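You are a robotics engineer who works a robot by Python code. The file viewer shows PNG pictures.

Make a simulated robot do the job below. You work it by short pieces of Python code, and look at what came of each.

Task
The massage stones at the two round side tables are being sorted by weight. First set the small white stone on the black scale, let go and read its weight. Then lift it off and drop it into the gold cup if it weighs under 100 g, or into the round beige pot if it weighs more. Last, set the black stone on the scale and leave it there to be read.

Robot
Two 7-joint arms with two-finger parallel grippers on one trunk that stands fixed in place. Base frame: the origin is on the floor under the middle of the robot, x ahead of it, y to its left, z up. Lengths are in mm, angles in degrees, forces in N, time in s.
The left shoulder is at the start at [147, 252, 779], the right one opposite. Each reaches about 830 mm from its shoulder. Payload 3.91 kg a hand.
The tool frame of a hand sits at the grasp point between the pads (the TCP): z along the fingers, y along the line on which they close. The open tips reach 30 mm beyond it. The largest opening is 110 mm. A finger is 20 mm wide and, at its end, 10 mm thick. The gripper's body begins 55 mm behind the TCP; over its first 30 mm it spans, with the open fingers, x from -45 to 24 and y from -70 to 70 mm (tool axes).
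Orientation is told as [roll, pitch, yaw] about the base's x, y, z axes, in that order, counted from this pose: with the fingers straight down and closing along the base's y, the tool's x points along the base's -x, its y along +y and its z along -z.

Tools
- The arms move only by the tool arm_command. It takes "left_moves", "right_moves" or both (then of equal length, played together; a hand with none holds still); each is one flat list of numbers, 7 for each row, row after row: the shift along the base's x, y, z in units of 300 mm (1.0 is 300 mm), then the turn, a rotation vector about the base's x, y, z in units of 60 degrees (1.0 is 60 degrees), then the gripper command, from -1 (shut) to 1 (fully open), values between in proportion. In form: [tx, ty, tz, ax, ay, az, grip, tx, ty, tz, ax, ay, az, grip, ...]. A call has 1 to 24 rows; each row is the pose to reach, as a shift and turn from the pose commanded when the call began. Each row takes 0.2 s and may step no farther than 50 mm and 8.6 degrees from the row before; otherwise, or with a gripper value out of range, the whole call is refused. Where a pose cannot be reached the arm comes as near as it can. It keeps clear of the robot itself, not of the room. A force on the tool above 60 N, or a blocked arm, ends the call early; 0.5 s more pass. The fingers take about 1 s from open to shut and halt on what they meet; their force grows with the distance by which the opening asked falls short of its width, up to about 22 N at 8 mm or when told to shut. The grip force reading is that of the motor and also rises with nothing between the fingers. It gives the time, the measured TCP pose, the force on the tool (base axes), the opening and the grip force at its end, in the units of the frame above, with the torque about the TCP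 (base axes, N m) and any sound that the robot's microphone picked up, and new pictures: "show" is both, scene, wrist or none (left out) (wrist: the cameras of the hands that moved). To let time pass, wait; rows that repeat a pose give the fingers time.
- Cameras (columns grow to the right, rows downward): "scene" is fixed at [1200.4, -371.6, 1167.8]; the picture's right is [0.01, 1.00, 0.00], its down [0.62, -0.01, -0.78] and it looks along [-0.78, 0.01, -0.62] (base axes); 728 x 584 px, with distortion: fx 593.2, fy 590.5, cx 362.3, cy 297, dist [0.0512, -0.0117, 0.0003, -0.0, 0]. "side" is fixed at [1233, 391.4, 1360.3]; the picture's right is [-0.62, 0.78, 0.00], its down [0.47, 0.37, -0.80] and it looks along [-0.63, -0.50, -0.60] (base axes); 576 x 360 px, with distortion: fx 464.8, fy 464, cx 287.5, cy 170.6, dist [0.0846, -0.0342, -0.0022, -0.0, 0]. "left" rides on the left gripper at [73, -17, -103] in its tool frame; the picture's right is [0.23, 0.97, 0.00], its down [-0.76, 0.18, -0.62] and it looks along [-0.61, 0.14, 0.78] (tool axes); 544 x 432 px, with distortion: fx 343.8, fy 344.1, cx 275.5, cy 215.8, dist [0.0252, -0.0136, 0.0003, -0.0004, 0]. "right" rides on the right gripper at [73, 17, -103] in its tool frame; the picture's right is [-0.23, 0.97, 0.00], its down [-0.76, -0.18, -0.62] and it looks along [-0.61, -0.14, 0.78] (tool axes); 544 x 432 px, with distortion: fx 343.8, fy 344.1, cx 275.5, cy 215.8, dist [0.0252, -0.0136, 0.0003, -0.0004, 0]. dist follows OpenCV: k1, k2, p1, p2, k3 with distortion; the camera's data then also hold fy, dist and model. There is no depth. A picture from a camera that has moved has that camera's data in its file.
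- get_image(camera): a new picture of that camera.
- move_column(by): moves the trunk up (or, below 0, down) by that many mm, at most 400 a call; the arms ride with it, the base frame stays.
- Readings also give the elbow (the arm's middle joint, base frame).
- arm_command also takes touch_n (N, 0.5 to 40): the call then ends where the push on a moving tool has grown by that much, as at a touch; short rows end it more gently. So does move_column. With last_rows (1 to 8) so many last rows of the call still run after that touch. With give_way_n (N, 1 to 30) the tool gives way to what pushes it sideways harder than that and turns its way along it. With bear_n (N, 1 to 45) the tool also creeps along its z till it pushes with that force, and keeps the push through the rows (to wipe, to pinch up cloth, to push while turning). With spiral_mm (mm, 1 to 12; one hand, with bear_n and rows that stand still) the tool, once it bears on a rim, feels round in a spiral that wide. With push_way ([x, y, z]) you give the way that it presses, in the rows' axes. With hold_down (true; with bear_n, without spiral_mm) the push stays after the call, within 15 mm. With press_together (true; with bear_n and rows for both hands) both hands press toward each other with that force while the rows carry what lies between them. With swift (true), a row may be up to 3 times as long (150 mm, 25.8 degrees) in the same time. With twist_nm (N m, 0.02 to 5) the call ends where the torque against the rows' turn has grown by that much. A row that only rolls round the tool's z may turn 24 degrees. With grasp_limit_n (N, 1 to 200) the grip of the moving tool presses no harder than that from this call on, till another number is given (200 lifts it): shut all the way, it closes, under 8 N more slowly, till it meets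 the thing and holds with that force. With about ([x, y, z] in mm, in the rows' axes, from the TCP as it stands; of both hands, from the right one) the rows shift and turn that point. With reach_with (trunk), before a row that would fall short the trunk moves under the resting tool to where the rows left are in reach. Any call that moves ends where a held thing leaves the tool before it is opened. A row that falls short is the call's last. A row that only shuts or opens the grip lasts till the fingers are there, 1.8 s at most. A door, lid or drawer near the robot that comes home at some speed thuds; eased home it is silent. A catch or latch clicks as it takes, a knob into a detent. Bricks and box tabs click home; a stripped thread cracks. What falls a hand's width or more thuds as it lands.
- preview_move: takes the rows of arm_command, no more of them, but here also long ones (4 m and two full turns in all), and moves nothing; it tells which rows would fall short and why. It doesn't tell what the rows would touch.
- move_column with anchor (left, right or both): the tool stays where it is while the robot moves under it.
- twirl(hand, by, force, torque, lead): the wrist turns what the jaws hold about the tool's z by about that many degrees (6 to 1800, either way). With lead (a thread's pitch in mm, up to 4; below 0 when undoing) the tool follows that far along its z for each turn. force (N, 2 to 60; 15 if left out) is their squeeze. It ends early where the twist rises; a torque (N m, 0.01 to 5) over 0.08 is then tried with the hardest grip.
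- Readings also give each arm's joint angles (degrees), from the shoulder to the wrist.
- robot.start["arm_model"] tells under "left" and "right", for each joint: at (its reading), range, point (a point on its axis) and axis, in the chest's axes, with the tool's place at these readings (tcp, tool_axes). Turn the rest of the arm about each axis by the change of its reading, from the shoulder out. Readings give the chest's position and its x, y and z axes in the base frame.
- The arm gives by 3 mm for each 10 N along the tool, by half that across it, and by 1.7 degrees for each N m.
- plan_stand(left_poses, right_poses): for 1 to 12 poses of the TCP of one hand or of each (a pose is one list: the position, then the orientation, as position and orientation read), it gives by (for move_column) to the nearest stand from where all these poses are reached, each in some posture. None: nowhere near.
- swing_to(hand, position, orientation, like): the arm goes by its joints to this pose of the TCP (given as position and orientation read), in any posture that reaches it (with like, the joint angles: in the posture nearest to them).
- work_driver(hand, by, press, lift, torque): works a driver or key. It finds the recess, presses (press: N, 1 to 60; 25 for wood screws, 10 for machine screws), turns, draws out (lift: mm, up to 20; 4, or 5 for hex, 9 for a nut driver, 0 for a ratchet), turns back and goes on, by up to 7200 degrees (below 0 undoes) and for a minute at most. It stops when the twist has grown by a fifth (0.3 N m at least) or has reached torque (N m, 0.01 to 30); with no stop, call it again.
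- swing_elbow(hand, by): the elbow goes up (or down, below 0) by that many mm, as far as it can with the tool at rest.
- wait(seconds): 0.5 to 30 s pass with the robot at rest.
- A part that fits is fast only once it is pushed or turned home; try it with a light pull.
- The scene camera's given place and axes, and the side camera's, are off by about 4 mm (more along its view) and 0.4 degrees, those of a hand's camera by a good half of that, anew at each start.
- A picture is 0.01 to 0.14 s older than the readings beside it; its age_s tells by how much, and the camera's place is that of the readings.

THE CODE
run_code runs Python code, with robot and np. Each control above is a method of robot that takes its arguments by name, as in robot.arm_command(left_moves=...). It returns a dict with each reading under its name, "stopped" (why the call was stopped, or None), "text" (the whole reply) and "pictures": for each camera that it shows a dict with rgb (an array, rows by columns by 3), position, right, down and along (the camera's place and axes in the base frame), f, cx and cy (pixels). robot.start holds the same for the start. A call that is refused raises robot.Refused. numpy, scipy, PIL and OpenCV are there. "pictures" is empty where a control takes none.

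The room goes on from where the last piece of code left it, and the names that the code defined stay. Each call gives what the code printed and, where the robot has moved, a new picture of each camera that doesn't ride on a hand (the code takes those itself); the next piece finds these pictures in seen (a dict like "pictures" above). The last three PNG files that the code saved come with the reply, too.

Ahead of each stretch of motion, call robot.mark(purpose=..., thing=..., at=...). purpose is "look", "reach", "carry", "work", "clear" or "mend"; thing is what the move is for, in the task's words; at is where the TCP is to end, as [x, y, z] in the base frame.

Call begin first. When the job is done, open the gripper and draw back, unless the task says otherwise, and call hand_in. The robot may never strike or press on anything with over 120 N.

Request:
begin()

```text
The code runs in /workdir/runs/start0.
time_s: 0.0
left_position: [468.1, 22.4, 804.7]
left_orientation: [0.0, 0.0, 0.0]
left_ft_force: [0.1, 0.6, 0.4]
left_torque: [0.0, 0.0, 0.0]
left_grip_width: 110.0
left_gripper_force: 0.1
left_joint angles: [148.3, 12.4, -63.5, 102.0, -71.8, 115.2, -83.8]
left_elbow: [466.8, 295.5, 855.1]
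right_position: [436.8, -372.2, 857.8]
right_orientation: [0.0, 0.0, 0.0]
right_ft_force: [-0.1, -1.4, -0.4]
right_torque: [0.01, -0.01, 0.02]
right_grip_width: 110.4
right_gripper_force: 0.1
right_joint angles: [45.8, 123.6, 29.8, 110.6, 131.8, -100.0, 34.0]
right_elbow: [176.1, -520.3, 974.5]
trunk travel left (down, up): [-50.0, 464.0]
chest position: [132.3, -0.3, 792.5]
chest axes: [[0.6806, 0.0, -0.7326], [0.0, 1.0, 0.0], [0.7326, 0.0, 0.6806]]
at 0 s; pictures: scene, side
```

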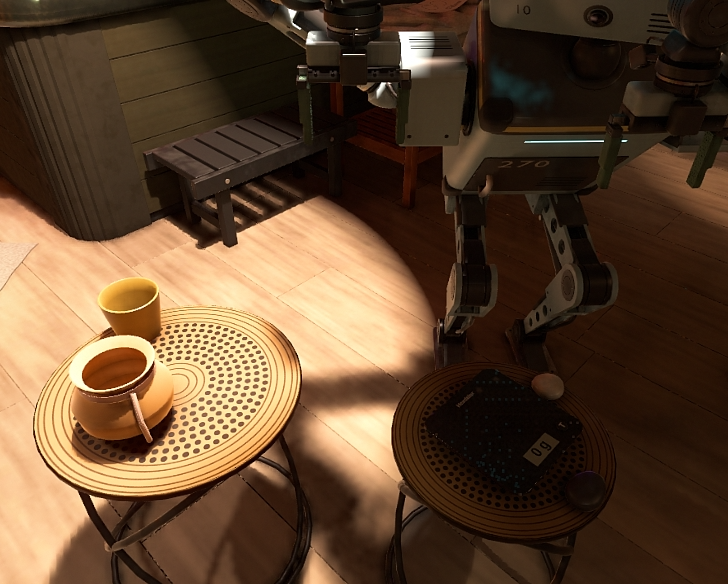

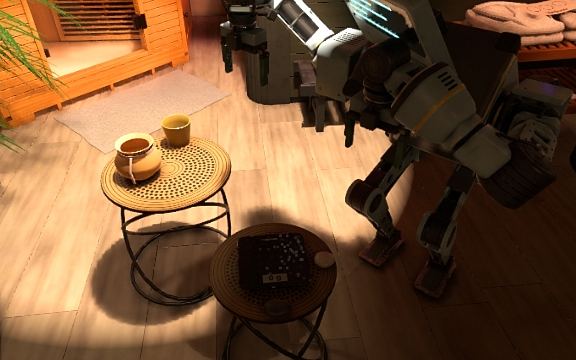

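```python
from PIL import Image
import cv2
st=robot.start
print(st.keys())
print(st['text'] if 'text' in st else '')
print(st['arm_model'])
P={}
for c in ['scene','side','left','right']:
    r=robot.get_image(camera=c)
    P[c]=r['pictures'][c]
    print(c,{k:v for k,v in P[c].items() if k!='rgb'})
def gam(a,g=0.5): return (255*(a/255.)**g).astype(np.uint8)
def crop(p,box,s,name,g=0.6):
    im=Image.fromarray(gam(p['rgb'],g)).crop(box)
    im=im.resize((im.width*s,im.height*s),Image.BICUBIC); im.save(name)
crop(P['scene'],(380,340,630,560),4,'a.png',0.5)
crop(P['side'],(80,90,350,340),4,'b.png',0.6)
Image.fromarray(np.hstack([gam(P['left']['rgb'],.6),gam(P['right']['rgb'],.6)])).save('c.png')
```

```text
dict_keys(['stopped', 'text', 'time_s', 'left_position', 'left_orientation', 'left_ft_force', 'left_torque', 'left_grip_width', 'left_gripper_force', 'left_joint angles', 'left_elbow', 'right_position', 'right_orientation', 'right_ft_force', 'right_torque', 'right_grip_width', 'right_gripper_force', 'right_joint angles', 'right_elbow', 'trunk travel left (down, up)', 'chest position', 'chest axes', 'pictures', 'arm_model'])
time_s: 0.0
left_position: [468.1, 22.4, 804.7]
left_orientation: [0.0, 0.0, 0.0]
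left_ft_force: [0.1, 0.6, 0.4]
left_torque: [0.0, 0.0, 0.0]
left_grip_width: 110.0
left_gripper_force: 0.1
left_joint angles: [148.3, 12.4, -63.5, 102.0, -71.8, 115.2, -83.8]
left_elbow: [466.8, 295.5, 855.1]
right_position: [436.8, -372.2, 857.8]
right_orientation: [0.0, 0.0, 0.0]
right_ft_force: [-0.1, -1.4, -0.4]
right_torque: [0.01, -0.01, 0.02]
right_grip_width: 110.4
right_gripper_force: 0.1
right_joint angles: [45.8, 123.6, 29.8, 110.6, 131.8, -100.0, 34.0]
right_elbow: [176.1, -520.3, 974.5]
trunk travel left (down, up): [-50.0, 464.0]
chest position: [132.3, -0.3, 792.5]
chest axes: [[0.6806, 0.0, -0.7326], [0.0, 1.0, 0.0], [0.7326, 0.0, 0.6806]]
{'left': {'at': [148.26, 12.43, -63.51, 101.99, -71.79, 115.16, -83.78], 'range': [[-66.0, 170.0], [-23.0, 147.0], [-147.0, 147.0], [2.0, 144.0], [-164.0, 164.0], [-115.0, 115.0], [-172.0, 172.0]], 'point': [[20.0, 182.0, 0.0], [20.0, 252.0, 0.0], [71.3, 273.5, 82.9], [182.6, 297.4, 288.4], [158.7, 209.8, 336.6], [79.7, 21.9, 381.9], [120.0, 21.9, 344.5]], 'axis': [[0.0, -1.0, 0.0], [-0.8505, 0.0, 0.526], [-0.5137, -0.2152, -0.8305], [0.8117, -0.4356, -0.3892], [0.3786, 0.8997, -0.2173], [0.6762, -0.1086, 0.7287], [-0.733, 0.0002, 0.6802]], 'slides': [False, False, False, False, False, False, False], 'tcp': [218.9, 21.9, 252.7], 'tool_axes': [[-0.6802, 0.0002, -0.733], [0.0003, 1.0, 0.0], [0.733, -0.0002, -0.6802]]}, 'right': {'at': [45.82, 123.57, 29.78, 110.62, 131.81, -100.03, 33.96], 'range': [[-66.0, 170.0], [-23.0, 147.0], [-147.0, 147.0], [2.0, 144.0], [-164.0, 164.0], [-115.0, 115.0], [-172.0, 172.0]], 'point': [[20.0, -182.0, 0.0], [20.0, -252.0, 0.0], [-19.6, -335.2, 38.5], [-102.7, -521.1, 155.6], [-68.5, -487.4, 246.5], [20.9, -372.4, 396.2], [61.2, -372.4, 358.8]], 'axis': [[0.0, -1.0, 0.0], [-0.6969, 0.0,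 -0.7172], [-0.3966, -0.8332, 0.3853], [-0.8648, 0.48, 0.1478], [0.428, 0.5505, 0.7168], [0.3808, -0.8291, 0.4094], [0.7325, 0.0003, -0.6807]], 'slides': [False, False, False, False, False, False, False], 'tcp': [160.1, -372.4, 266.9], 'tool_axes': [[-0.6807, -0.0005, -0.7325], [-0.0006, 1.0, -0.0002], [0.7325, 0.0003, -0.6807]]}}
scene {'position': array([1200.4, -371.6, 1167.8]), 'right': array([0.0085, 1.    , 0.    ]), 'down': array([ 0.6199, -0.0053, -0.7846]), 'along': array([-0.7846,  0.0067, -0.6199]), 'f': 593.2, 'cx': 362.3, 'cy': 297.0, 'fy': 590.5, 'dist': array([ 0.0512, -0.0117,  0.0003, -0.    ,  0.    ]), 'model': 'radial', 'age_s': 0.078}
side {'position': array([1233. ,  391.4, 1360.3]), 'right': array([-0.6209,  0.7839,  0.    ]), 'down': array([ 0.4723,  0.3742, -0.7981]), 'along': array([-0.6256, -0.4955, -0.6026]), 'f': 464.8, 'cx': 287.5, 'cy': 170.6, 'fy': 464.0, 'dist': array([ 0.0846, -0.0342, -0.0022, -0.    ,  0.    ]), 'model': 'radial', 'age_s': 0.102}
left {'position': array([393.8,   4. , 907.6]), 'right': array([-2.263e-01,  9.741e-01, -2.000e-04]), 'down': array([0.7617, 0.1771, 0.6234]), 'along': array([ 0.6072,  0.1409, -0.7819]), 'f': 343.8, 'cx': 275.5, 'cy': 215.8, 'fy': 344.1, 'dist': array([ 0.0252, -0.0136,  0.0003, -0.0004,  0.    ]), 'model': 'radial', 'age_s': 0.03}
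right {'position': array([ 364.9, -356.7,  960.4]), 'right': array([2.272e-01, 9.739e-01, 4.000e-04]), 'down': array([ 0.7627, -0.1782,  0.6218]), 'along': array([ 0.6056, -0.141 , -0.7832]), 'f': 343.8, 'cx': 275.5, 'cy': 215.8, 'fy': 344.1, 'dist': array([ 0.0252, -0.0136,  0.0003, -0.0004,  0.    ]), 'model': 'radial', 'age_s': 0.019}
at 0 s; pictures: a.png, b.png, c.png
```

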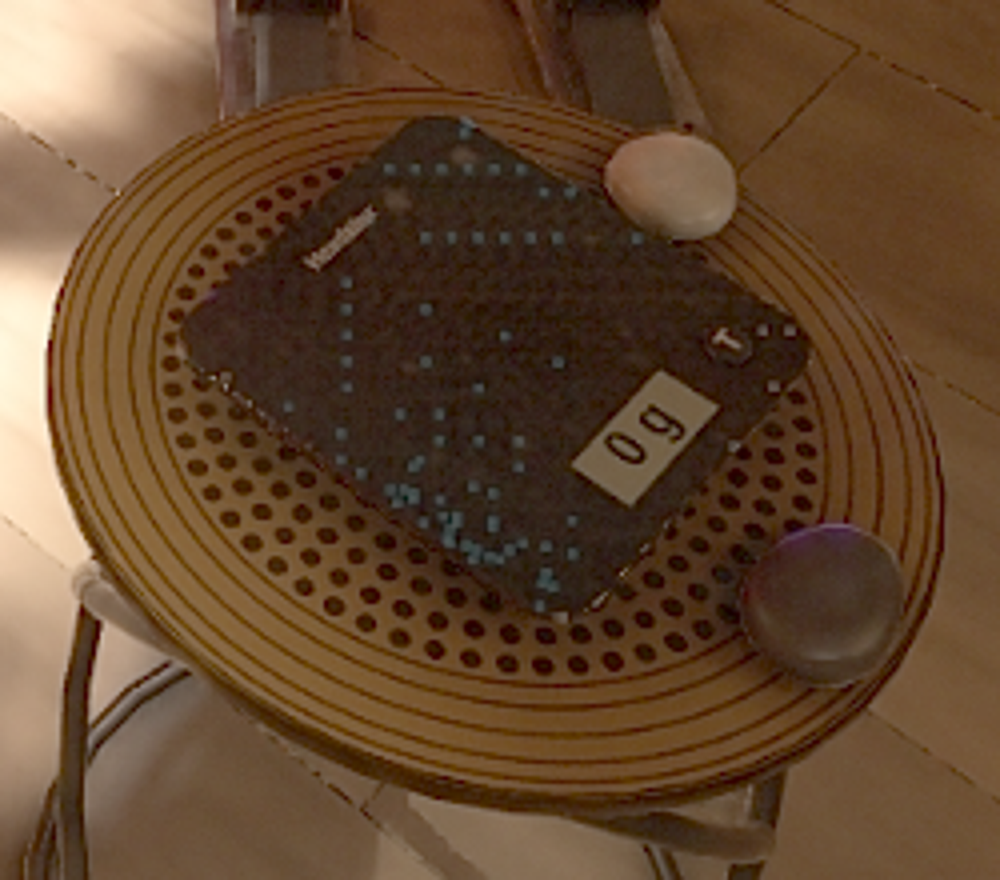

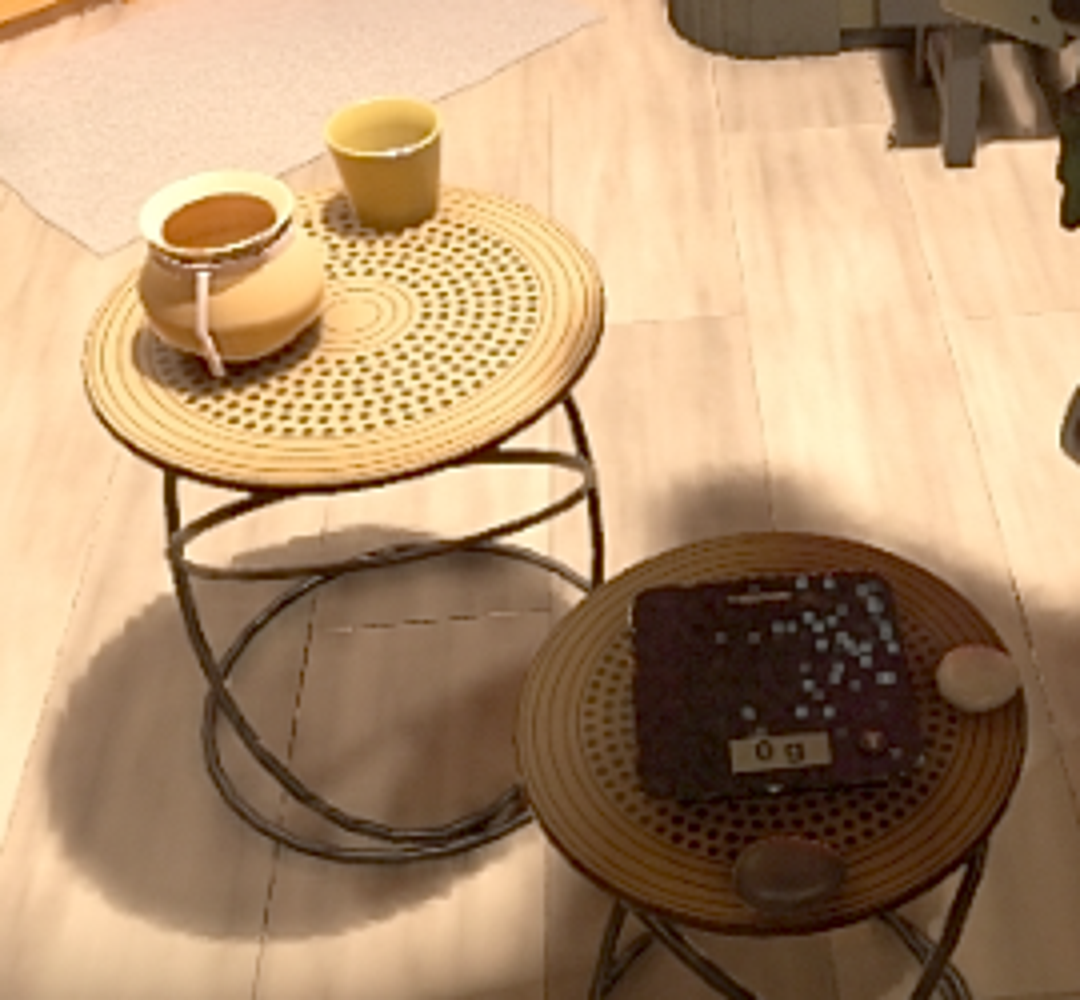

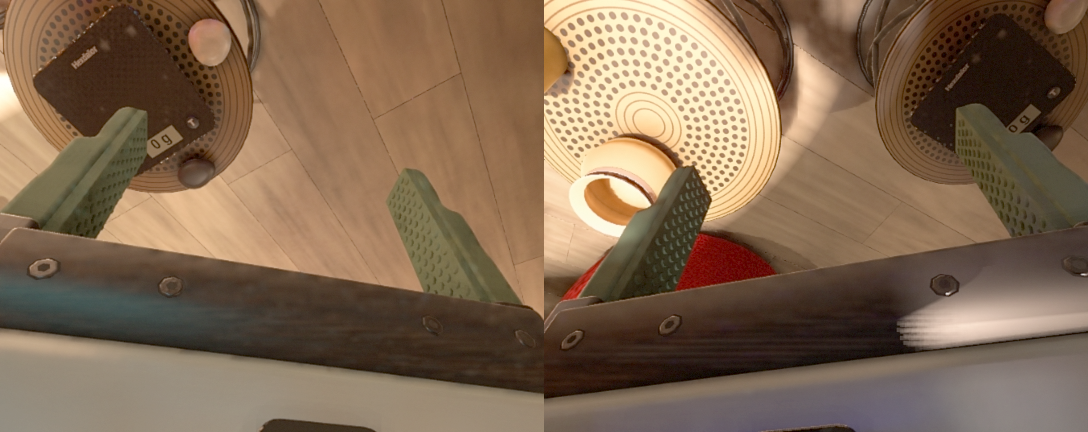

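```python
def ray(p,u,v):
    K=np.array([[p['f'],0,p['cx']],[0,p.get('fy',p['f']),p['cy']],[0,0,1.]])
    n=cv2.undistortPoints(np.array([[[u,v]]],float),K,np.array(p['dist'],float))[0,0]
    d=n[0]*np.array(p['right'])+n[1]*np.array(p['down'])+np.array(p['along'])
    return np.array(p['position'],float),d/np.linalg.norm(d)
def proj(p,X):
    X=np.atleast_2d(np.array(X,float))-p['position']
    c=np.stack([X@p['right'],X@p['down'],X@p['along']],1)
    K=np.array([[p['f'],0,p['cx']],[0,p.get('fy',p['f']),p['cy']],[0,0,1.]])
    return cv2.projectPoints(c,np.zeros(3),np.zeros(3),K,np.array(p['dist'],float))[0][:,0]
def tri(obs):
    A=np.zeros((3,3));b=np.zeros(3)
    for p,u,v in obs:
        o,d=ray(p,u,v);M=np.eye(3)-np.outer(d,d);A+=M;b+=M@o
    X=np.linalg.solve(A,b)
    return X,[np.round(proj(p,X)[0]-[u,v],1) for p,u,v in obs]
def onz(p,u,v,z):
    o,d=ray(p,u,v);return o+d*(z-o[2])/d[2]
crop(P['left'],(0,0,270,210),4,'a.png',0.6)
crop(P['right'],(310,0,544,200),4,'b.png',0.6)
crop(P['scene'],(20,260,320,510),4,'c.png',1.0)
```

```text
at 0 s; pictures: a.png, b.png, c.png
```

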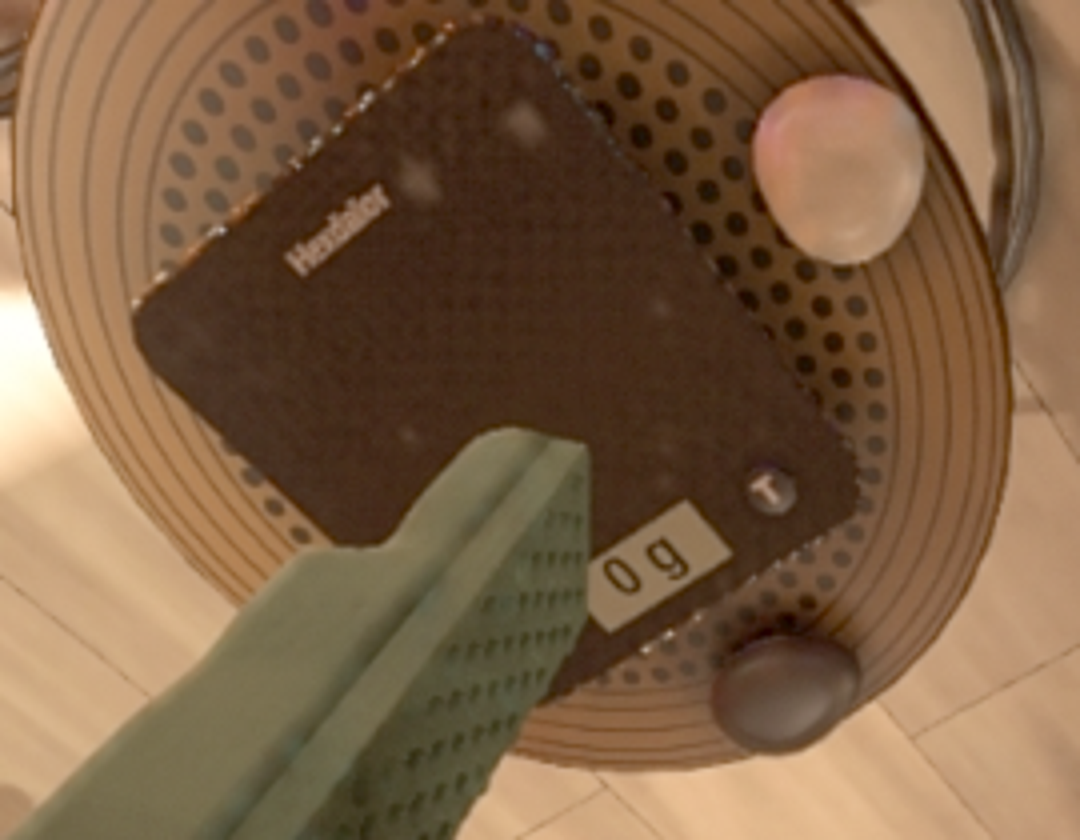

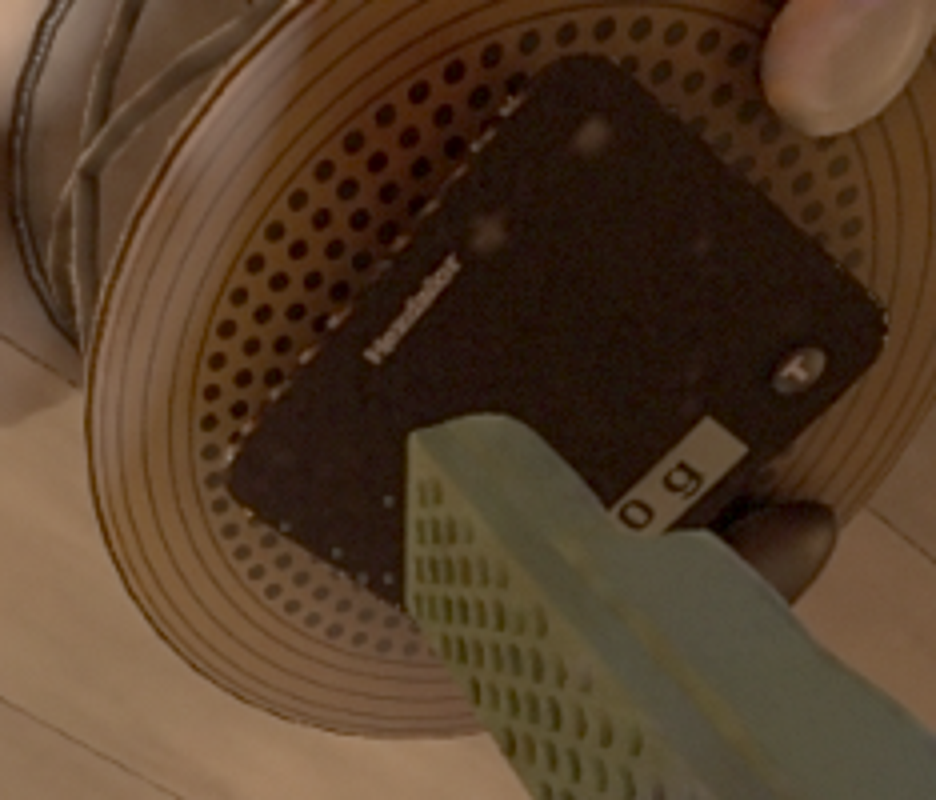

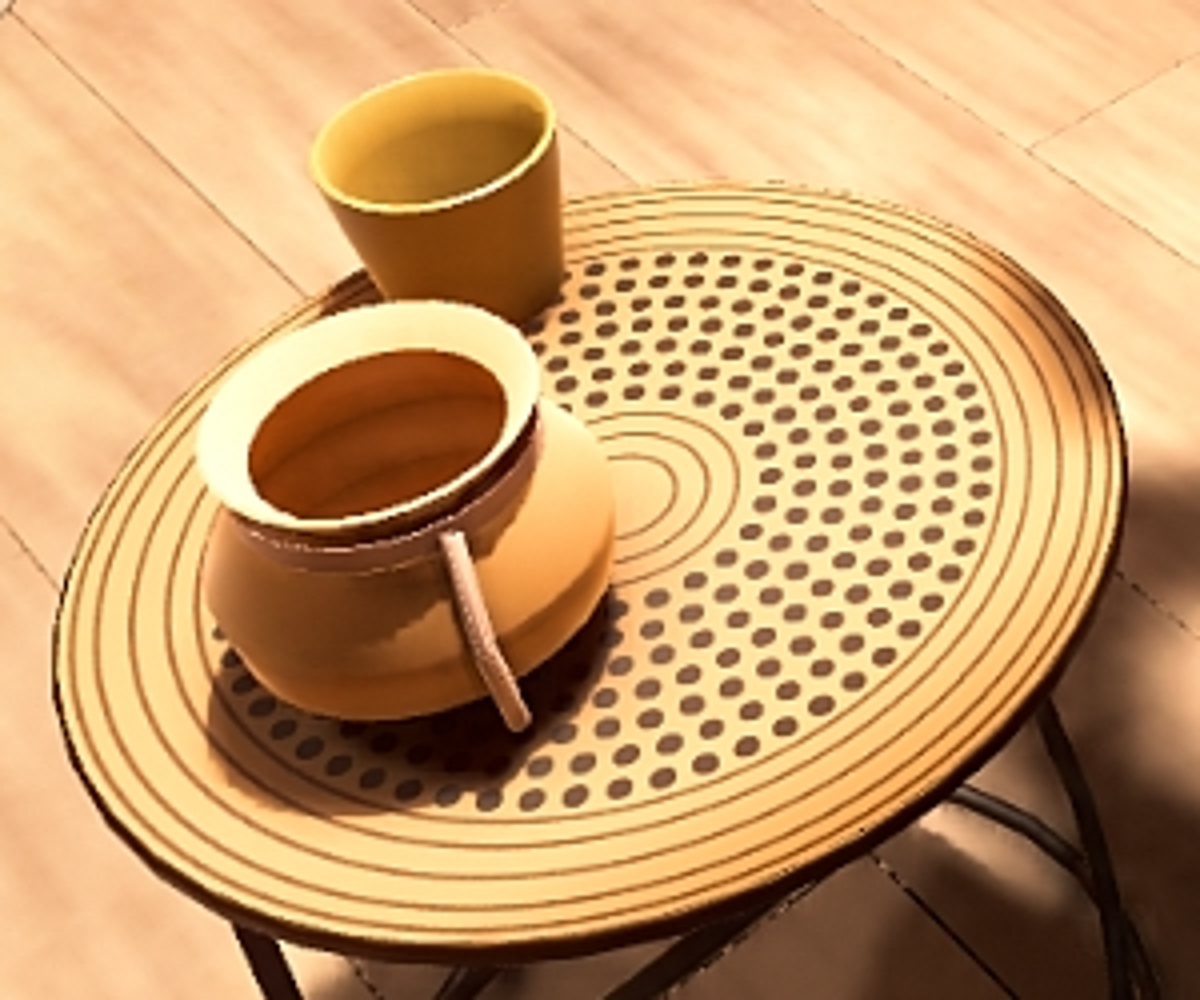

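```python
def S(x,y): return (P['scene'],380+(x+.5)/4-.5,340+(y+.5)/4-.5)
def S2(x,y): return (P['scene'],20+(x+.5)/4-.5,260+(y+.5)/4-.5)
def D(x,y): return (P['side'],80+(x+.5)/4-.5,90+(y+.5)/4-.5)
def L(x,y): return (P['left'],(x+.5)/4-.5,(y+.5)/4-.5)
def R(x,y): return (P['right'],310+(x+.5)/4-.5,(y+.5)/4-.5)
np.set_printoptions(precision=1,suppress=True)
F={'T':[S(730,344),D(873,742),L(770,490),R(799,370)],
'dispTR':[S(662,371),D(828,732),L(686,501),R(709,416)],
'dispBR':[S(719,408),D(832,762),L(733,553),R(749,450)],
'dispBL':[S(632,505),D(734,773),L(610,632)],
'logo':[S(341,238),D(759,599),L(338,231),R(412,309)],
'white':[S(671,186),D(977,678),L(839,168)],
'black':[S(824,605),D(790,875),L(786,693)],
'cup':[S2(434,141),D(383,126)],
'pot':[S2(368,415),D(217,211)],
'tab2':[S2(625,492),D(350,314)],
}
for k,o in F.items(): print(k,*tri(o))
```

```text
T [612.5 -64.4 451.9] [array([-0.6, -0.3]), array([0.9, 0.2]), array([-0.1,  0.4]), array([-0.8,  0.8])]
dispTR [623.6 -92.6 450.5] [array([-0.6, -0.5]), array([0.5, 0.3]), array([0.1, 0.2]), array([-0.4,  0.7])]
dispBR [640.5 -75.8 450.2] [array([-0.6, -0.5]), array([0.5, 0.4]), array([-0.2,  0.5]), array([-0.4,  0.3])]
dispBL [ 683.7 -118.5  449.9] [array([-0.7,  0. ]), array([0.5, 0.1]), array([-0.1,  0.6])]
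logo [ 558.9 -201.7  449.6] [array([0.5, 0.8]), array([ 1. , -0.3]), array([-0.8, -0.2]), array([-1.2,  1.2])]
white [511.1 -55.6 429.2] [array([-0.1,  0.3]), array([ 0.6, -0. ]), array([-0.8,  0.3])]
black [709.  -54.4 429.2] [array([-1.1, -0.7]), array([0.2, 0.4]), array([0.2, 0.6])]
cup [ 388.  -767.6  531.3] [array([0.2, 0.9]), array([ 0.1, -0.5])]
pot [ 583.1 -725.8  560.5] [array([-0. ,  0.1]), array([ 0., -0.])]
tab2 [ 522.  -669.7  453.4] [array([0.1, 0.8]), array([ 0.1, -0.4])]
at 0 s; pictures: none, as the robot has not moved
```

```python
def rect(p,z,x0,x1,y0,y1,res=0.5):
    xs=np.arange(x0,x1,res);ys=np.arange(y0,y1,res)
    X,Y=np.meshgrid(xs,ys,indexing='ij')
    uv=proj(p,np.stack([X.ravel(),Y.ravel(),np.full(X.size,z)],1)).reshape(X.shape+(2,)).astype(np.float32)
    return cv2.remap(p['rgb'],uv[...,0],uv[...,1],cv2.INTER_CUBIC)
def hp(a):
    g=np.log(a.astype(np.float32).mean(2)+5)
    return cv2.GaussianBlur(g,(0,0),1.0)-cv2.GaussianBlur(g,(0,0),5)
box=(440,780,-300,30)
def annot(a,box,res,step=50):
    a=np.ascontiguousarray(a)
    for x in range(int(np.ceil(box[0]/step))*step,box[1],step):
        for y in range(int(np.ceil(box[2]/step))*step,box[3],step):
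            cv2.drawMarker(a,(int((y-box[2])/res),int((x-box[0])/res)),(0,255,0),cv2.MARKER_CROSS,6,1)
        cv2.putText(a,str(x),(0,int((x-box[0])/res)),0,.4,(0,255,255),1)
    for y in range(int(np.ceil(box[2]/step))*step,box[3],step):
        cv2.putText(a,str(y),(int((y-box[2])/res)-12,10),0,.4,(0,255,255),1)
    return a
ims=[annot(gam(rect(P[c],415,*box,res=.6),.55),box,.6) for c in ['scene','side','left','right']]
Image.fromarray(np.vstack([np.hstack(ims[:2]),np.hstack(ims[2:])])).save('a.png')
for z in range(400,436,2):
    H={c:hp(rect(P[c],z,*box,res=1)) for c in P}
    X,Y=np.meshgrid(np.arange(440,780),np.arange(-300,30),indexing='ij')
    r=np.hypot(X-612,Y+138)
    m=(r>115)&(r<150)
    def ncc(a,b): return (a[m]*b[m]).sum()/np.sqrt((a[m]**2).sum()*(b[m]**2).sum())
    print(z,[round(float(ncc(H[a],H[b])),2) for a,b in [('scene','left'),('scene','right'),('left','right'),('scene','side'),('side','left')]])
```

```text
400 [0.04, 0.03, 0.01, -0.04, -0.0]
402 [0.01, -0.02, 0.02, -0.02, 0.02]
404 [-0.03, -0.04, 0.02, 0.01, 0.04]
406 [-0.04, 0.0, 0.0, 0.02, 0.03]
408 [-0.0, 0.03, -0.03, 0.03, 0.02]
410 [0.05, -0.0, -0.06, 0.03, 0.01]
412 [0.02, -0.06, -0.07, 0.01, -0.02]
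414 [-0.06, -0.06, -0.04, -0.03, -0.06]
416 [-0.04, 0.03, 0.03, -0.03, -0.06]
418 [0.06, 0.1, 0.12, 0.05, -0.0]
420 [0.09, 0.09, 0.19, 0.17, 0.02]
422 [0.05, 0.01, 0.19, 0.28, -0.02]
424 [0.02, -0.08, 0.12, 0.24, -0.03]
426 [0.04, -0.08, 0.06, 0.04, -0.0]
428 [0.08, 0.01, 0.02, -0.12, 0.02]
430 [0.07, 0.06, 0.02, -0.1, 0.05]
432 [0.02, 0.02, 0.04, 0.04, 0.06]
434 [0.01, -0.02, 0.05, 0.18, 0.0]
at 0 s; pictures: a.png
```

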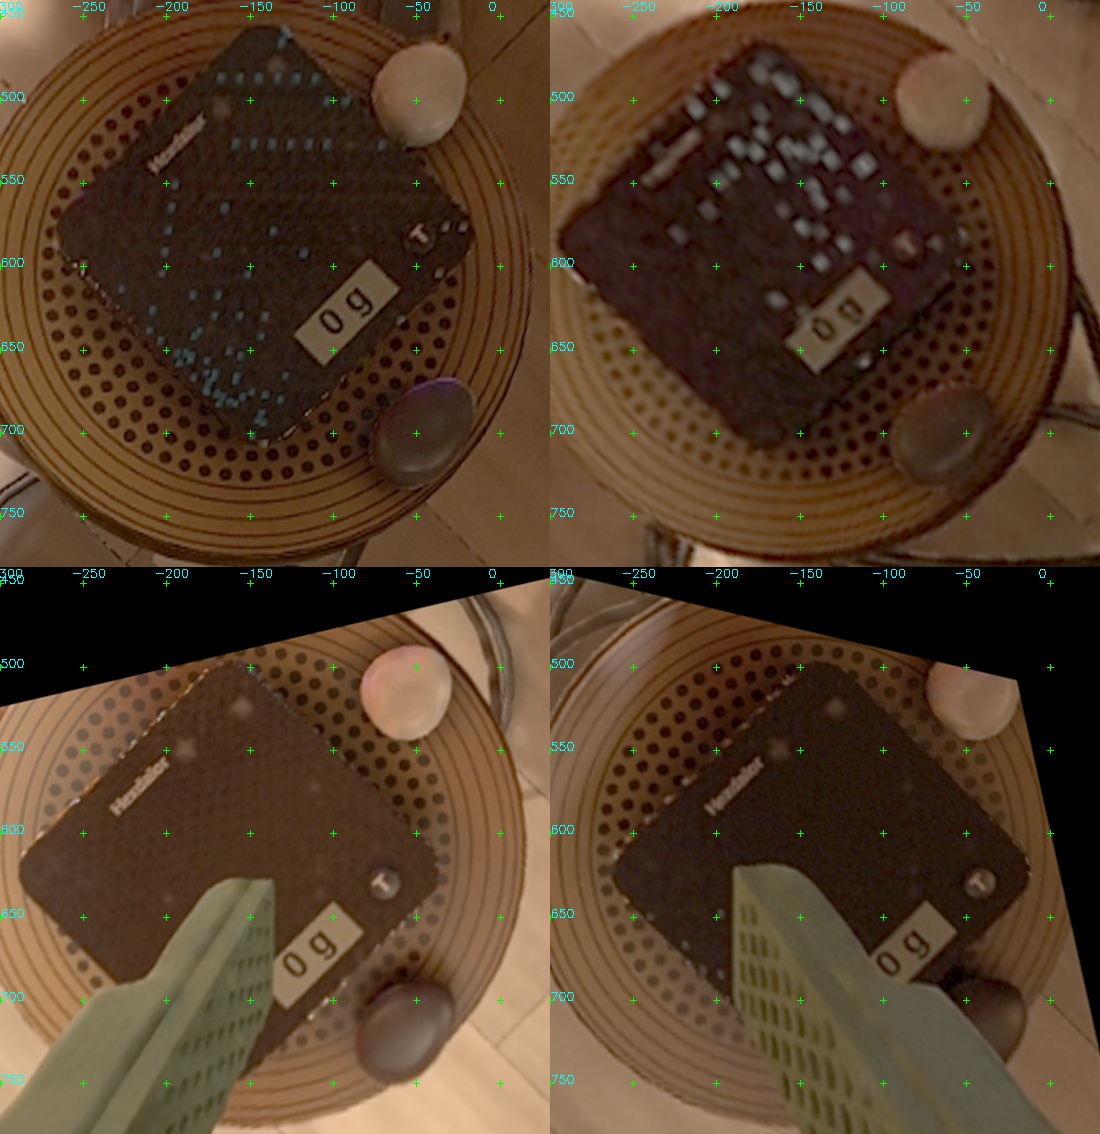

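```python
def zoom(p,X,half,s,g=.55):
    u,v=proj(p,X)[0];u0=int(round(u))-half;v0=int(round(v))-half
    im=Image.fromarray(gam(p['rgb'],g)).crop((u0,v0,u0+2*half,v0+2*half)).resize((2*half*s,2*half*s),Image.BICUBIC)
    return np.array(im),(u0,v0,s)
Z={}
rows=[]
for n,X in [('w',[511,-55.6,430]),('b',[709,-54.4,430])]:
    row=[]
    for c,h,s in [('scene',25,8),('side',20,10),('left',25,8)]:
        a,Z[n,c]=zoom(P[c],X,h,s);row.append(a)
    rows.append(np.hstack(row))
Image.fromarray(np.vstack(rows)).save('a.png');print(Z)
ims=[annot(gam(rect(P[c],421,*box,res=.6),.55),box,.6) for c in ['scene','side','left','right']]
Image.fromarray(np.vstack([np.hstack(ims[:2]),np.hstack(ims[2:])])).save('b.png')
```

```text
{('w', 'scene'): (522, 361, 8), ('w', 'side'): (304, 239, 10), ('w', 'left'): (183, 17, 8), ('b', 'scene'): (560, 465, 8), ('b', 'side'): (257, 289, 10), ('b', 'left'): (171, 149, 8)}
at 0 s; pictures: a.png, b.png
```

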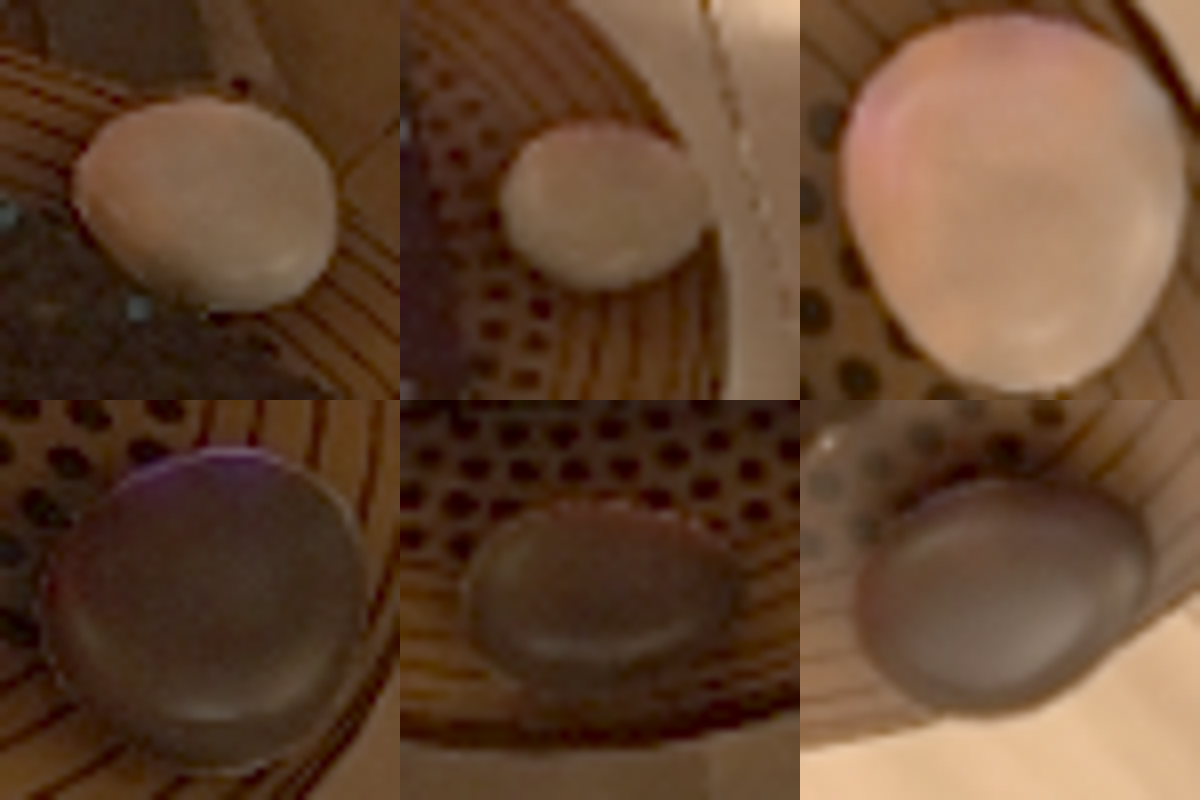

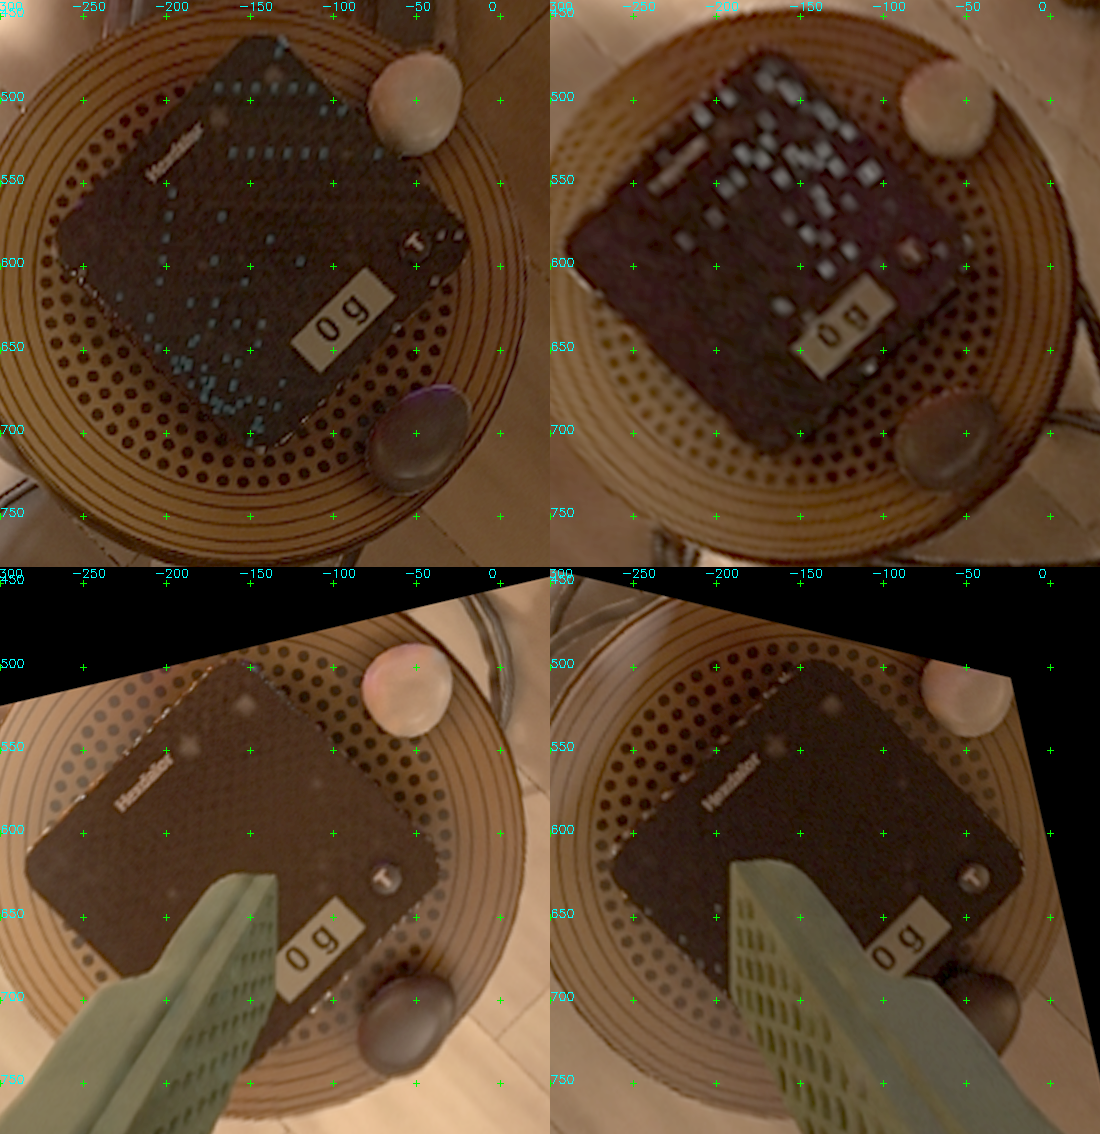

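```python
from scipy.optimize import least_squares
from scipy.spatial.transform import Rotation as Rot
def zp(n,c,x,y):
    u0,v0,s=Z[n,c]; x-= {'scene':0,'side':400,'left':800}[c]; y-= {'w':0,'b':400}[n]
    return (P[c],u0+(x+.5)/s-.5,v0+(y+.5)/s-.5)
O={'w':{'scene':[(75,185),(95,135),(140,107),(200,97),(260,108),(310,145),(337,205),(325,265),(285,302),(235,311),(110,250)],
 'side':[(502,205),(520,155),(560,128),(610,122),(670,138),(708,195),(690,245),(650,275),(595,290),(535,268)],
 'left':[(843,170),(865,90),(930,35),(1010,14),(1090,35),(1160,100),(1187,190),(1160,280),(1100,362),(1030,391),(950,372),(880,290)]},
 'b':{'scene':[(43,605),(70,525),(140,467),(225,447),(310,475),(360,550),(365,620),(335,705),(280,755),(205,772),(120,745),(62,680)],
 'side':[(468,595),(495,535),(555,503),(620,503),(700,530),(740,590),(715,650),(650,690),(580,697),(500,662)],
 'left':[(857,605),(885,540),(945,492),(1020,477),(1100,490),(1148,550),(1135,615),(1070,685),(990,715),(900,690)]}}
def fit(n,x0):
    rays=[ray(*zp(n,c,*q)) for c in O[n] for q in O[n][c]]
    def f(x):
        Rm=Rot.from_euler('z',x[6],degrees=True).as_matrix();out=[]
        for o,d in rays:
            oo=Rm.T@(o-x[:3])/x[3:6];dd=Rm.T@d/x[3:6];dd/=np.linalg.norm(dd)
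            q=oo-dd*(oo@dd);r=np.linalg.norm(q)
            out.append((r-1)/np.linalg.norm(q/r/x[3:6]))
        return out
    s=least_squares(f,x0);print(n,s.x,np.std(s.fun));return s.x
W=fit('w',[511,-55,430,28,26,12,0]);B=fit('b',[709,-54,430,33,25,12,-45])
def circ(obs,x0):
    def f(x): return [np.linalg.norm(onz(*o,x[2])[:2]-x[:2])-x[3] for o in obs]
    s=least_squares(f,x0);return s.x,np.std(s.fun)
print('cup',circ([S2(*q) for q in [(311,162),(340,108),(400,76),(470,68),(535,88),(557,125),(530,168),(470,200),(390,213),(332,197)]]+[D(*q) for q in [(324,133),(345,105),(390,96),(430,104),(442,122),(420,147),(375,158),(338,151)]],[388,-767,531,45]))
print('pot',circ([S2(*q) for q in [(196,450),(225,375),(310,318),(410,300),(500,320),(540,380),(520,440),(440,503),(330,531),(235,510)]]+[D(*q) for q in [(139,220),(165,187),(225,170),(275,178),(295,200),(270,235),(210,254),(160,246)]],[583,-725,560,55]))
print('pot inner',circ([S2(*q) for q in [(248,467),(280,400),(350,360),(420,349),(485,370),(507,410)]]+[D(*q) for q in [(162,228),(190,201),(235,193),(270,202),(277,214)]],[583,-725,550,40]))
print('tab2',circ([S2(*q) for q in [(55,660),(125,462),(700,182),(900,200),(1060,290),(1127,450),(1060,665),(860,835),(500,945),(230,895)]]+[D(*q) for q in [(83,365),(110,290),(480,190),(570,235),(604,310),(560,392),(440,460),(300,484),(150,455)]],[522,-669,453,190]))
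for q in [(440,115),(812,350),(565,618),(180,335)]: print(onz(*S(*q),450))
print('cup base',onz(*D(395,229),453))
```

```text
w [511.2 -55.2 430.6  27.8  25.7  14.7 -25.9] 0.9880936550429951
b [709.  -54.8 429.9  32.3  24.1  19.7 -46.9] 1.2591310237366995
cup (array([ 384.8, -769.1,  530.2,   50.9]), np.float64(3.245613391261733))
pot (array([ 581.5, -725.5,  561.2,   58.5]), np.float64(1.8251757078637865))
pot inner (array([ 582.7, -724.9,  550.7,   43.2]), np.float64(1.4898190681469194))
tab2 (array([ 520.8, -671.7,  449.9,  206. ]), np.float64(2.383303659121685))
[ 489.  -150.5  450. ]
[614.2 -32.7 450. ]
[ 729.2 -151.3  450. ]
[ 606.5 -271.   450. ]
cup base [ 418.6 -734.7  453. ]
at 0 s; pictures: none, as the robot has not moved
```

```python
pts=np.array([onz(*zp('w','left',*q),432)[:2] for q in O['w']['left']]);print(pts-pts.mean(0),pts.mean(0))
for yaw in range(-90,91,15):
    y=np.array([-np.sin(np.radians(yaw)),np.cos(np.radians(yaw))]);print(yaw,round(np.ptp(pts@y),1),end='; ')
print()
from scipy.interpolate import CubicSpline, PchipInterpolator
cur={'p':np.array(st['right_position'],float),'o':np.array(st['right_orientation'],float),'g':110.}
def Rm(o): return Rot.from_euler('xyz',o,degrees=True)
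def path(way,vmax=42.,amax=7.,nmin=3,ease=True):
    """way: list of (pos, orientation, opening mm); smooth curve through them"""
    K=np.array([np.r_[cur['p'],cur['o'],cur['g']]]+[np.r_[p,o,g] for p,o,g in way],float)
    seg=np.maximum(np.maximum(np.linalg.norm(np.diff(K[:,:3],axis=0),axis=1)/vmax,np.linalg.norm(np.diff(K[:,3:6],axis=0),axis=1)/amax),1e-3)
    s=np.r_[0,np.cumsum(seg)];f=PchipInterpolator(s,K)
    for n in range(max(nmin,int(np.ceil(s[-1]))),60):
        t=np.arange(n+1)/n
        if ease:
            w=np.minimum(1,np.minimum((np.arange(n)+.7)/2.,(n-np.arange(n)-.4)/2.5));t=np.r_[0,np.cumsum(w)]/w.sum()
        Q=f(t*s[-1])
        if np.linalg.norm(np.diff(Q[:,:3],axis=0),axis=1).max()<=min(49,vmax*1.15) and np.linalg.norm(np.diff(Q[:,3:6],axis=0),axis=1).max()<=8.3: break
    return Q[1:]
def rows(Q):
    out=[]
    for q in Q:
        rv=(Rm(q[3:6])*Rm(cur['o']).inv()).as_rotvec(degrees=True)
        out+=list((q[:3]-cur['p'])/300)+list(rv/60)+[float(np.clip(q[6]/55-1,-1,1))]
    return [float(v) for v in out]
def go(Q,**kw):
    global last
    r=robot.arm_command(right_moves=rows(Q),**kw);last=r
    if r['stopped'] is None and np.linalg.norm(np.array(r['right_position'])-Q[-1][:3])<3:
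        cur.update(p=np.array(Q[-1][:3]),o=np.array(Q[-1][3:6]))
    else: cur.update(p=np.array(r['right_position'],float),o=np.array(r['right_orientation'],float))
    cur['g']=Q[-1][6]
    print('\n'.join(l for l in r['text'].split('\n') if not l.startswith(('left_','chest axes','trunk'))))
    return r
Q=path([([480,-200,650],[0,0,-27],95),([511,-55,530],[0,0,-47],82)])
print(Q)
print(robot.preview_move(right_moves=rows(Q))['text'])
for name,tg in [('cup',([386,-768,560],[0,0,-47],50)),('pot',([582,-725,580],[0,0,-47],50))]:
    Qt=np.array([np.r_[511,-55,530,0,0,-47,82],np.r_[511,-55,454,0,0,-47,82],np.r_[511,-55,520,0,0,-47,82],np.r_[600,-160,484,0,0,-47,82],np.r_[560,-400,630,0,0,-47,82],np.r_[tg[0],tg[1],50],np.r_[600,-400,640,0,0,-47,82],np.r_[709,-55,530,0,0,-47,82],np.r_[709,-55,454,0,0,-47,82]])
    print(name,robot.preview_move(right_moves=rows(Qt))['text'])
crop(P['scene'],(285,20,425,160),6,'a.png',.6)
```

```text
[[  2.3 -26.8]
 [ -9.6 -24.3]
 [-19.3 -15.3]
 [-24.9  -3.8]
 [-24.9   8.3]
 [-18.7  19.9]
 [ -7.2  25.7]
 [  6.6  23.4]
 [ 21.1  15.6]
 [ 28.1   5.1]
 [ 28.2  -7.9]
 [ 18.4 -19.9]] [509.3 -53.9]
-90 53.1; -75 53.5; -60 51.3; -45 50.4; -30 49.9; -15 50.3; 0 52.5; 15 53.2; 30 53.0; 45 54.3; 60 54.4; 75 55.5; 90 53.1; 
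[[ 439.3 -363.2  844.4    0.     0.    -1.5  109.2]
 [ 445.4 -340.6  812.4    0.     0.    -5.3  107.3]
 [ 452.6 -312.9  775.9    0.     0.    -9.8  104.9]
 [ 459.9 -284.1  740.6    0.     0.   -14.3  102.4]
 [ 467.2 -254.2  706.5    0.     0.   -18.9   99.8]
 [ 474.6 -223.3  673.5    0.     0.   -23.6   97.1]
 [ 481.9 -191.5  641.7    0.     0.   -28.2   94.3]
 [ 489.4 -158.3  611.2    0.     0.   -33.    91.3]
 [ 496.8 -123.6  581.9    0.     0.   -37.8   88.2]
 [ 504.4  -87.6  553.8    0.     0.   -42.7   84.9]
 [ 509.2  -64.   536.4    0.     0.   -45.8   82.8]
 [ 511.   -55.   530.     0.     0.   -47.    82. ]]
right hand would fall short: row 10, 11, 12 (row 10: joint 2 at its end (1 is at the shoulder); short by 24.0 mm and 2.0 degrees; another posture of the arm reaches the last pose; with reach_with the robot looks for a place from which the rows are in reach)
cup right hand would fall short: row 1, 2, 3, 4, 8, 9 (row 1: joint 2 at its end (1 is at the shoulder); short by 76.0 mm and 8.0 degrees; another posture of the arm reaches the last pose; with reach_with the robot looks for a place from which the rows are in reach)
pot right hand would fall short: row 1, 2, 3, 4, 8, 9 (row 1: joint 2 at its end (1 is at the shoulder); short by 76.0 mm and 8.0 degrees; another posture of the arm reaches the last pose; with reach_with the robot looks for a place from which the rows are in reach)
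at 0 s; pictures: scene, side, a.png
```

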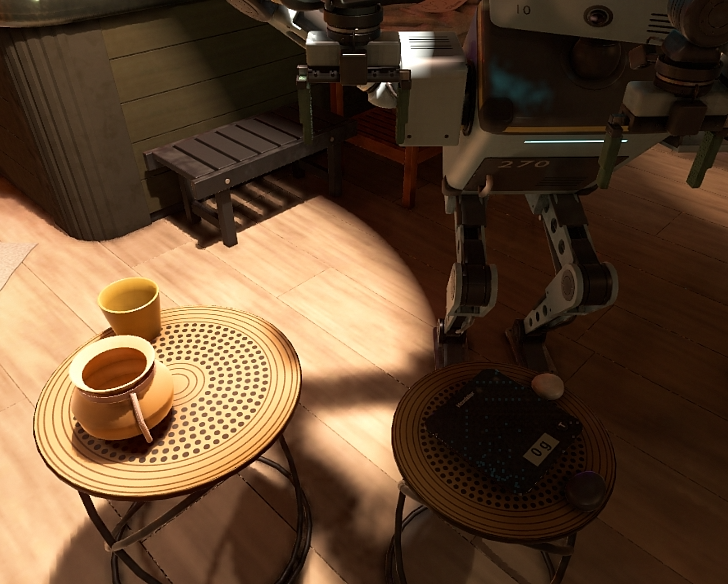

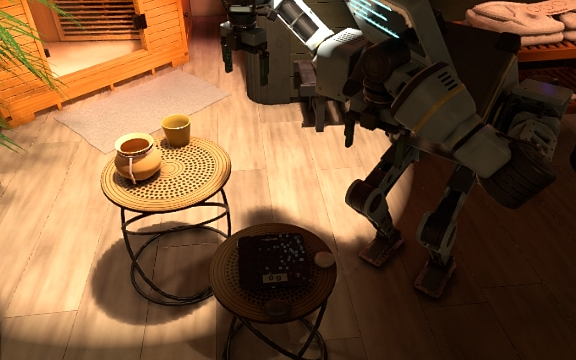

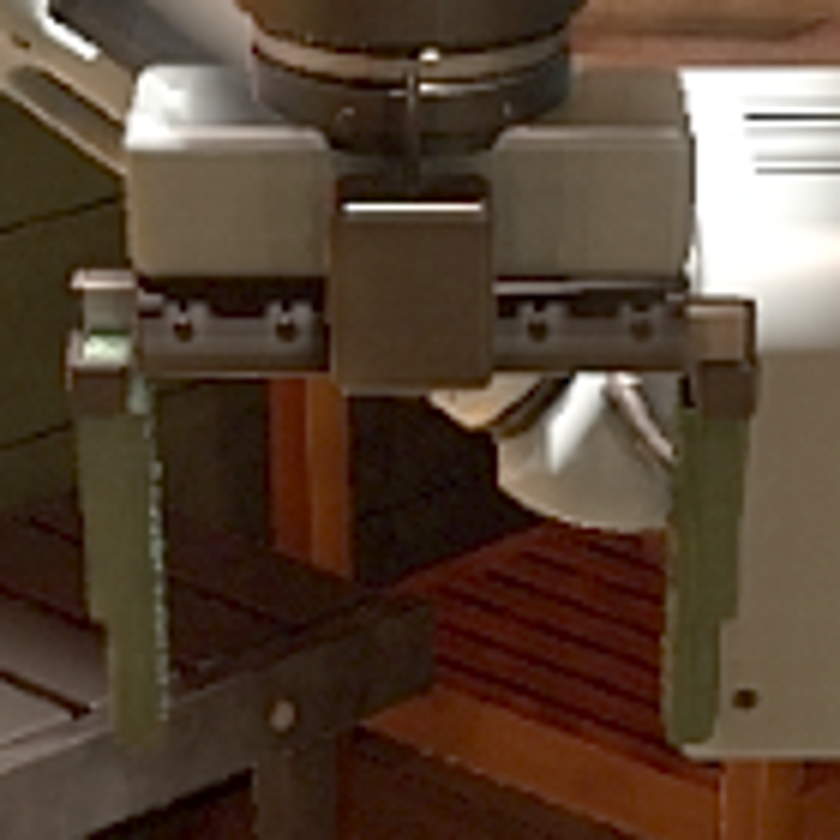

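```python
AM=st['arm_model']['right'];CP=np.array(st['chest position']);CA=np.array(st['chest axes']).T
rng=np.array(AM['range']);q0=np.array(AM['at'])
def fk(q,AM=AM):
    Rr=np.eye(3);t=np.zeros(3);pts=[]
    for i in range(7):
        a=np.array(AM['axis'][i]);a/=np.linalg.norm(a);p=np.array(AM['point'][i])
        pts.append(CP+CA@(Rr@p+t))
        Ri=Rot.from_rotvec(a*np.radians(q[i]-AM['at'][i])).as_matrix()
        t=t+Rr@(p-Ri@p);Rr=Rr@Ri
    return CP+CA@(Rr@np.array(AM['tcp'])+t),CA@Rr@np.array(AM['tool_axes']).T,np.array(pts)
print(fk(q0))
T0=np.diag([-1,1,-1.])
def ik(p,o,qs,w=0.02,qref=None):
    Rt=Rm(o).as_matrix()@T0
    qref=qs if qref is None else qref
    def f(q):
        a,b,_=fk(q);return np.r_[a-p,3*Rot.from_matrix(b@Rt.T).as_rotvec(degrees=True),w*(q-qref)]
    s=least_squares(f,np.clip(qs,rng[:,0]+1.1,rng[:,1]-1.1),bounds=(rng[:,0]+1,rng[:,1]-1),max_nfev=60)
    return s.x,np.linalg.norm(s.fun[:6])
rs=np.random.RandomState(0)
for yaw in (-47,-30):
  sols=[]
  for i in range(25):
    q,e=ik(np.array([511,-55,530.]),[0,0,yaw],rs.uniform(rng[:,0],rng[:,1]),w=0.005)
    if e<1: sols.append(q)
  for q in sorted(sols,key=lambda q:np.abs(q-q0).sum()): print(yaw,q,fk(q)[2][3])
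q=q0.copy()
for r_ in Q:
    q,e=ik(r_[:3],r_[3:6],q);print(q,round(e,1),fk(q)[2][3])
```

```text
(array([ 436.8, -372.7,  856.9]), array([[-1., -0., -0.],
       [-0.,  1.,  0.],
       [ 0.,  0., -1.]]), array([[ 145.9, -182.3,  777.8],
       [ 145.9, -252.3,  777.8],
       [ 147.2, -335.5,  833.1],
       [ 176.4, -521.4,  973.6],
       [ 266.3, -487.7, 1010.5],
       [ 436.8, -372.7, 1046.8],
       [ 436.8, -372.7,  991.9]]))
-47 [ 103.    17.8  -61.6  109.5   62.5 -114.   124.5] [ 423.1 -328.7  607.6]
-47 [ 103.    17.8  -61.6  109.5   62.5 -114.   124.5] [ 423.1 -328.7  607.6]
-47 [129.1  23.8 -91.2 109.5  81.7 -88.3 132.9] [ 459.4 -359.1  733.3]
-47 [ 110.3   20.9  -70.   109.4 -111.1  106.6  -52. ] [ 437.2 -344.4  642.4]
-47 [ 103.1   17.8  -61.7  109.4 -117.5  114.   -55.5] [ 423.2 -328.7  607.6]
-47 [ 103.1   17.8  -61.7  109.4 -117.5  114.   -55.5] [ 423.2 -328.7  607.6]
-47 [ 140.5   22.4 -103.9  109.4  -91.3   77.1  -46.2] [ 464.6 -352.1  789.3]
-30 [ 103.    17.8  -61.7  109.5   62.5 -114.   107.5] [ 423.1 -328.7  607.6]
-30 [ 103.    17.8  -61.7  109.5   62.5 -114.   107.5] [ 423.1 -328.7  607.6]
-30 [ 103.    17.8  -61.7  109.5   62.5 -114.   107.5] [ 423.1 -328.7  607.6]
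-30 [ 103.1   17.8  -61.7  109.5   62.5 -114.   107.5] [ 423.1 -328.7  607.6]
-30 [ 109.    20.4  -68.4  109.5   67.8 -108.   110.5] [ 434.8 -342.   635.8]
-30 [ 169.     5.6 -137.2  109.5  116.   -43.1  108.4] [ 440.5 -264.7  935.2]
-30 [ 121.6   23.4  -82.7  109.4 -103.1   95.6  -65.5] [ 452.6 -357.1  696.5]
-30 [ 104.2   18.3  -63.   109.4 -116.4  112.8  -71.9] [ 425.6 -331.6  613. ]
-30 [ 103.1   17.8  -61.7  109.5 -117.5  114.   -72.5] [ 423.2 -328.7  607.6]
-30 [ 143.3   21.7 -107.1  109.4  -89.4   74.2  -63.2] [ 464.9 -348.5  803.6]
[ 44.8 124.1  29.5 112.7 131.7 -97.3  36.9] 0.0 [ 179.9 -519.8  975.3]
[ 41.8 125.6  28.9 117.3 131.1 -90.5  43.9] 0.0 [ 191.2 -514.3  980.2]
[ 37.1 128.9  28.8 121.7 130.2 -81.9  52.1] 0.0 [ 210.2 -502.5  989.9]
[ 31.5 133.4  29.3 124.8 129.2 -73.2  60.5] 0.0 [ 235.7 -484.  1001.3]
[ 25.4 139.1  30.2 126.5 128.1 -64.6  69.2] 0.0 [ 266.6 -458.7 1011.3]
[ 19.4 145.8  31.3 126.8 127.  -56.6  78.1] 0.0 [ 300.6 -426.5 1017.4]
[  7.7 146.   40.6 125.8 118.5 -57.5  93.3] 0.0 [ 345.7 -422.3  984.9]
[ -6.7 146.   52.6 123.4 108.6 -62.6 107.9] 0.0 [ 390.1 -418.7  934. ]
[-27.  146.   70.9 119.7  96.7 -74.9 120.4] 0.0 [ 429.2 -414.9  848.4]
[-48.4 146.   90.  117.9  84.1 -85.4 126.6] 16.2 [ 437.3 -413.5  749.6]
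[-51.4 146.   90.  117.5  80.8 -81.  129.5] 32.8 [ 435.4 -413.5  734.6]
[-52.5 146.   90.  117.4  79.6 -79.4 130.5] 39.1 [ 434.5 -413.5  729.1]
at 0 s; pictures: none, as the robot has not moved
```

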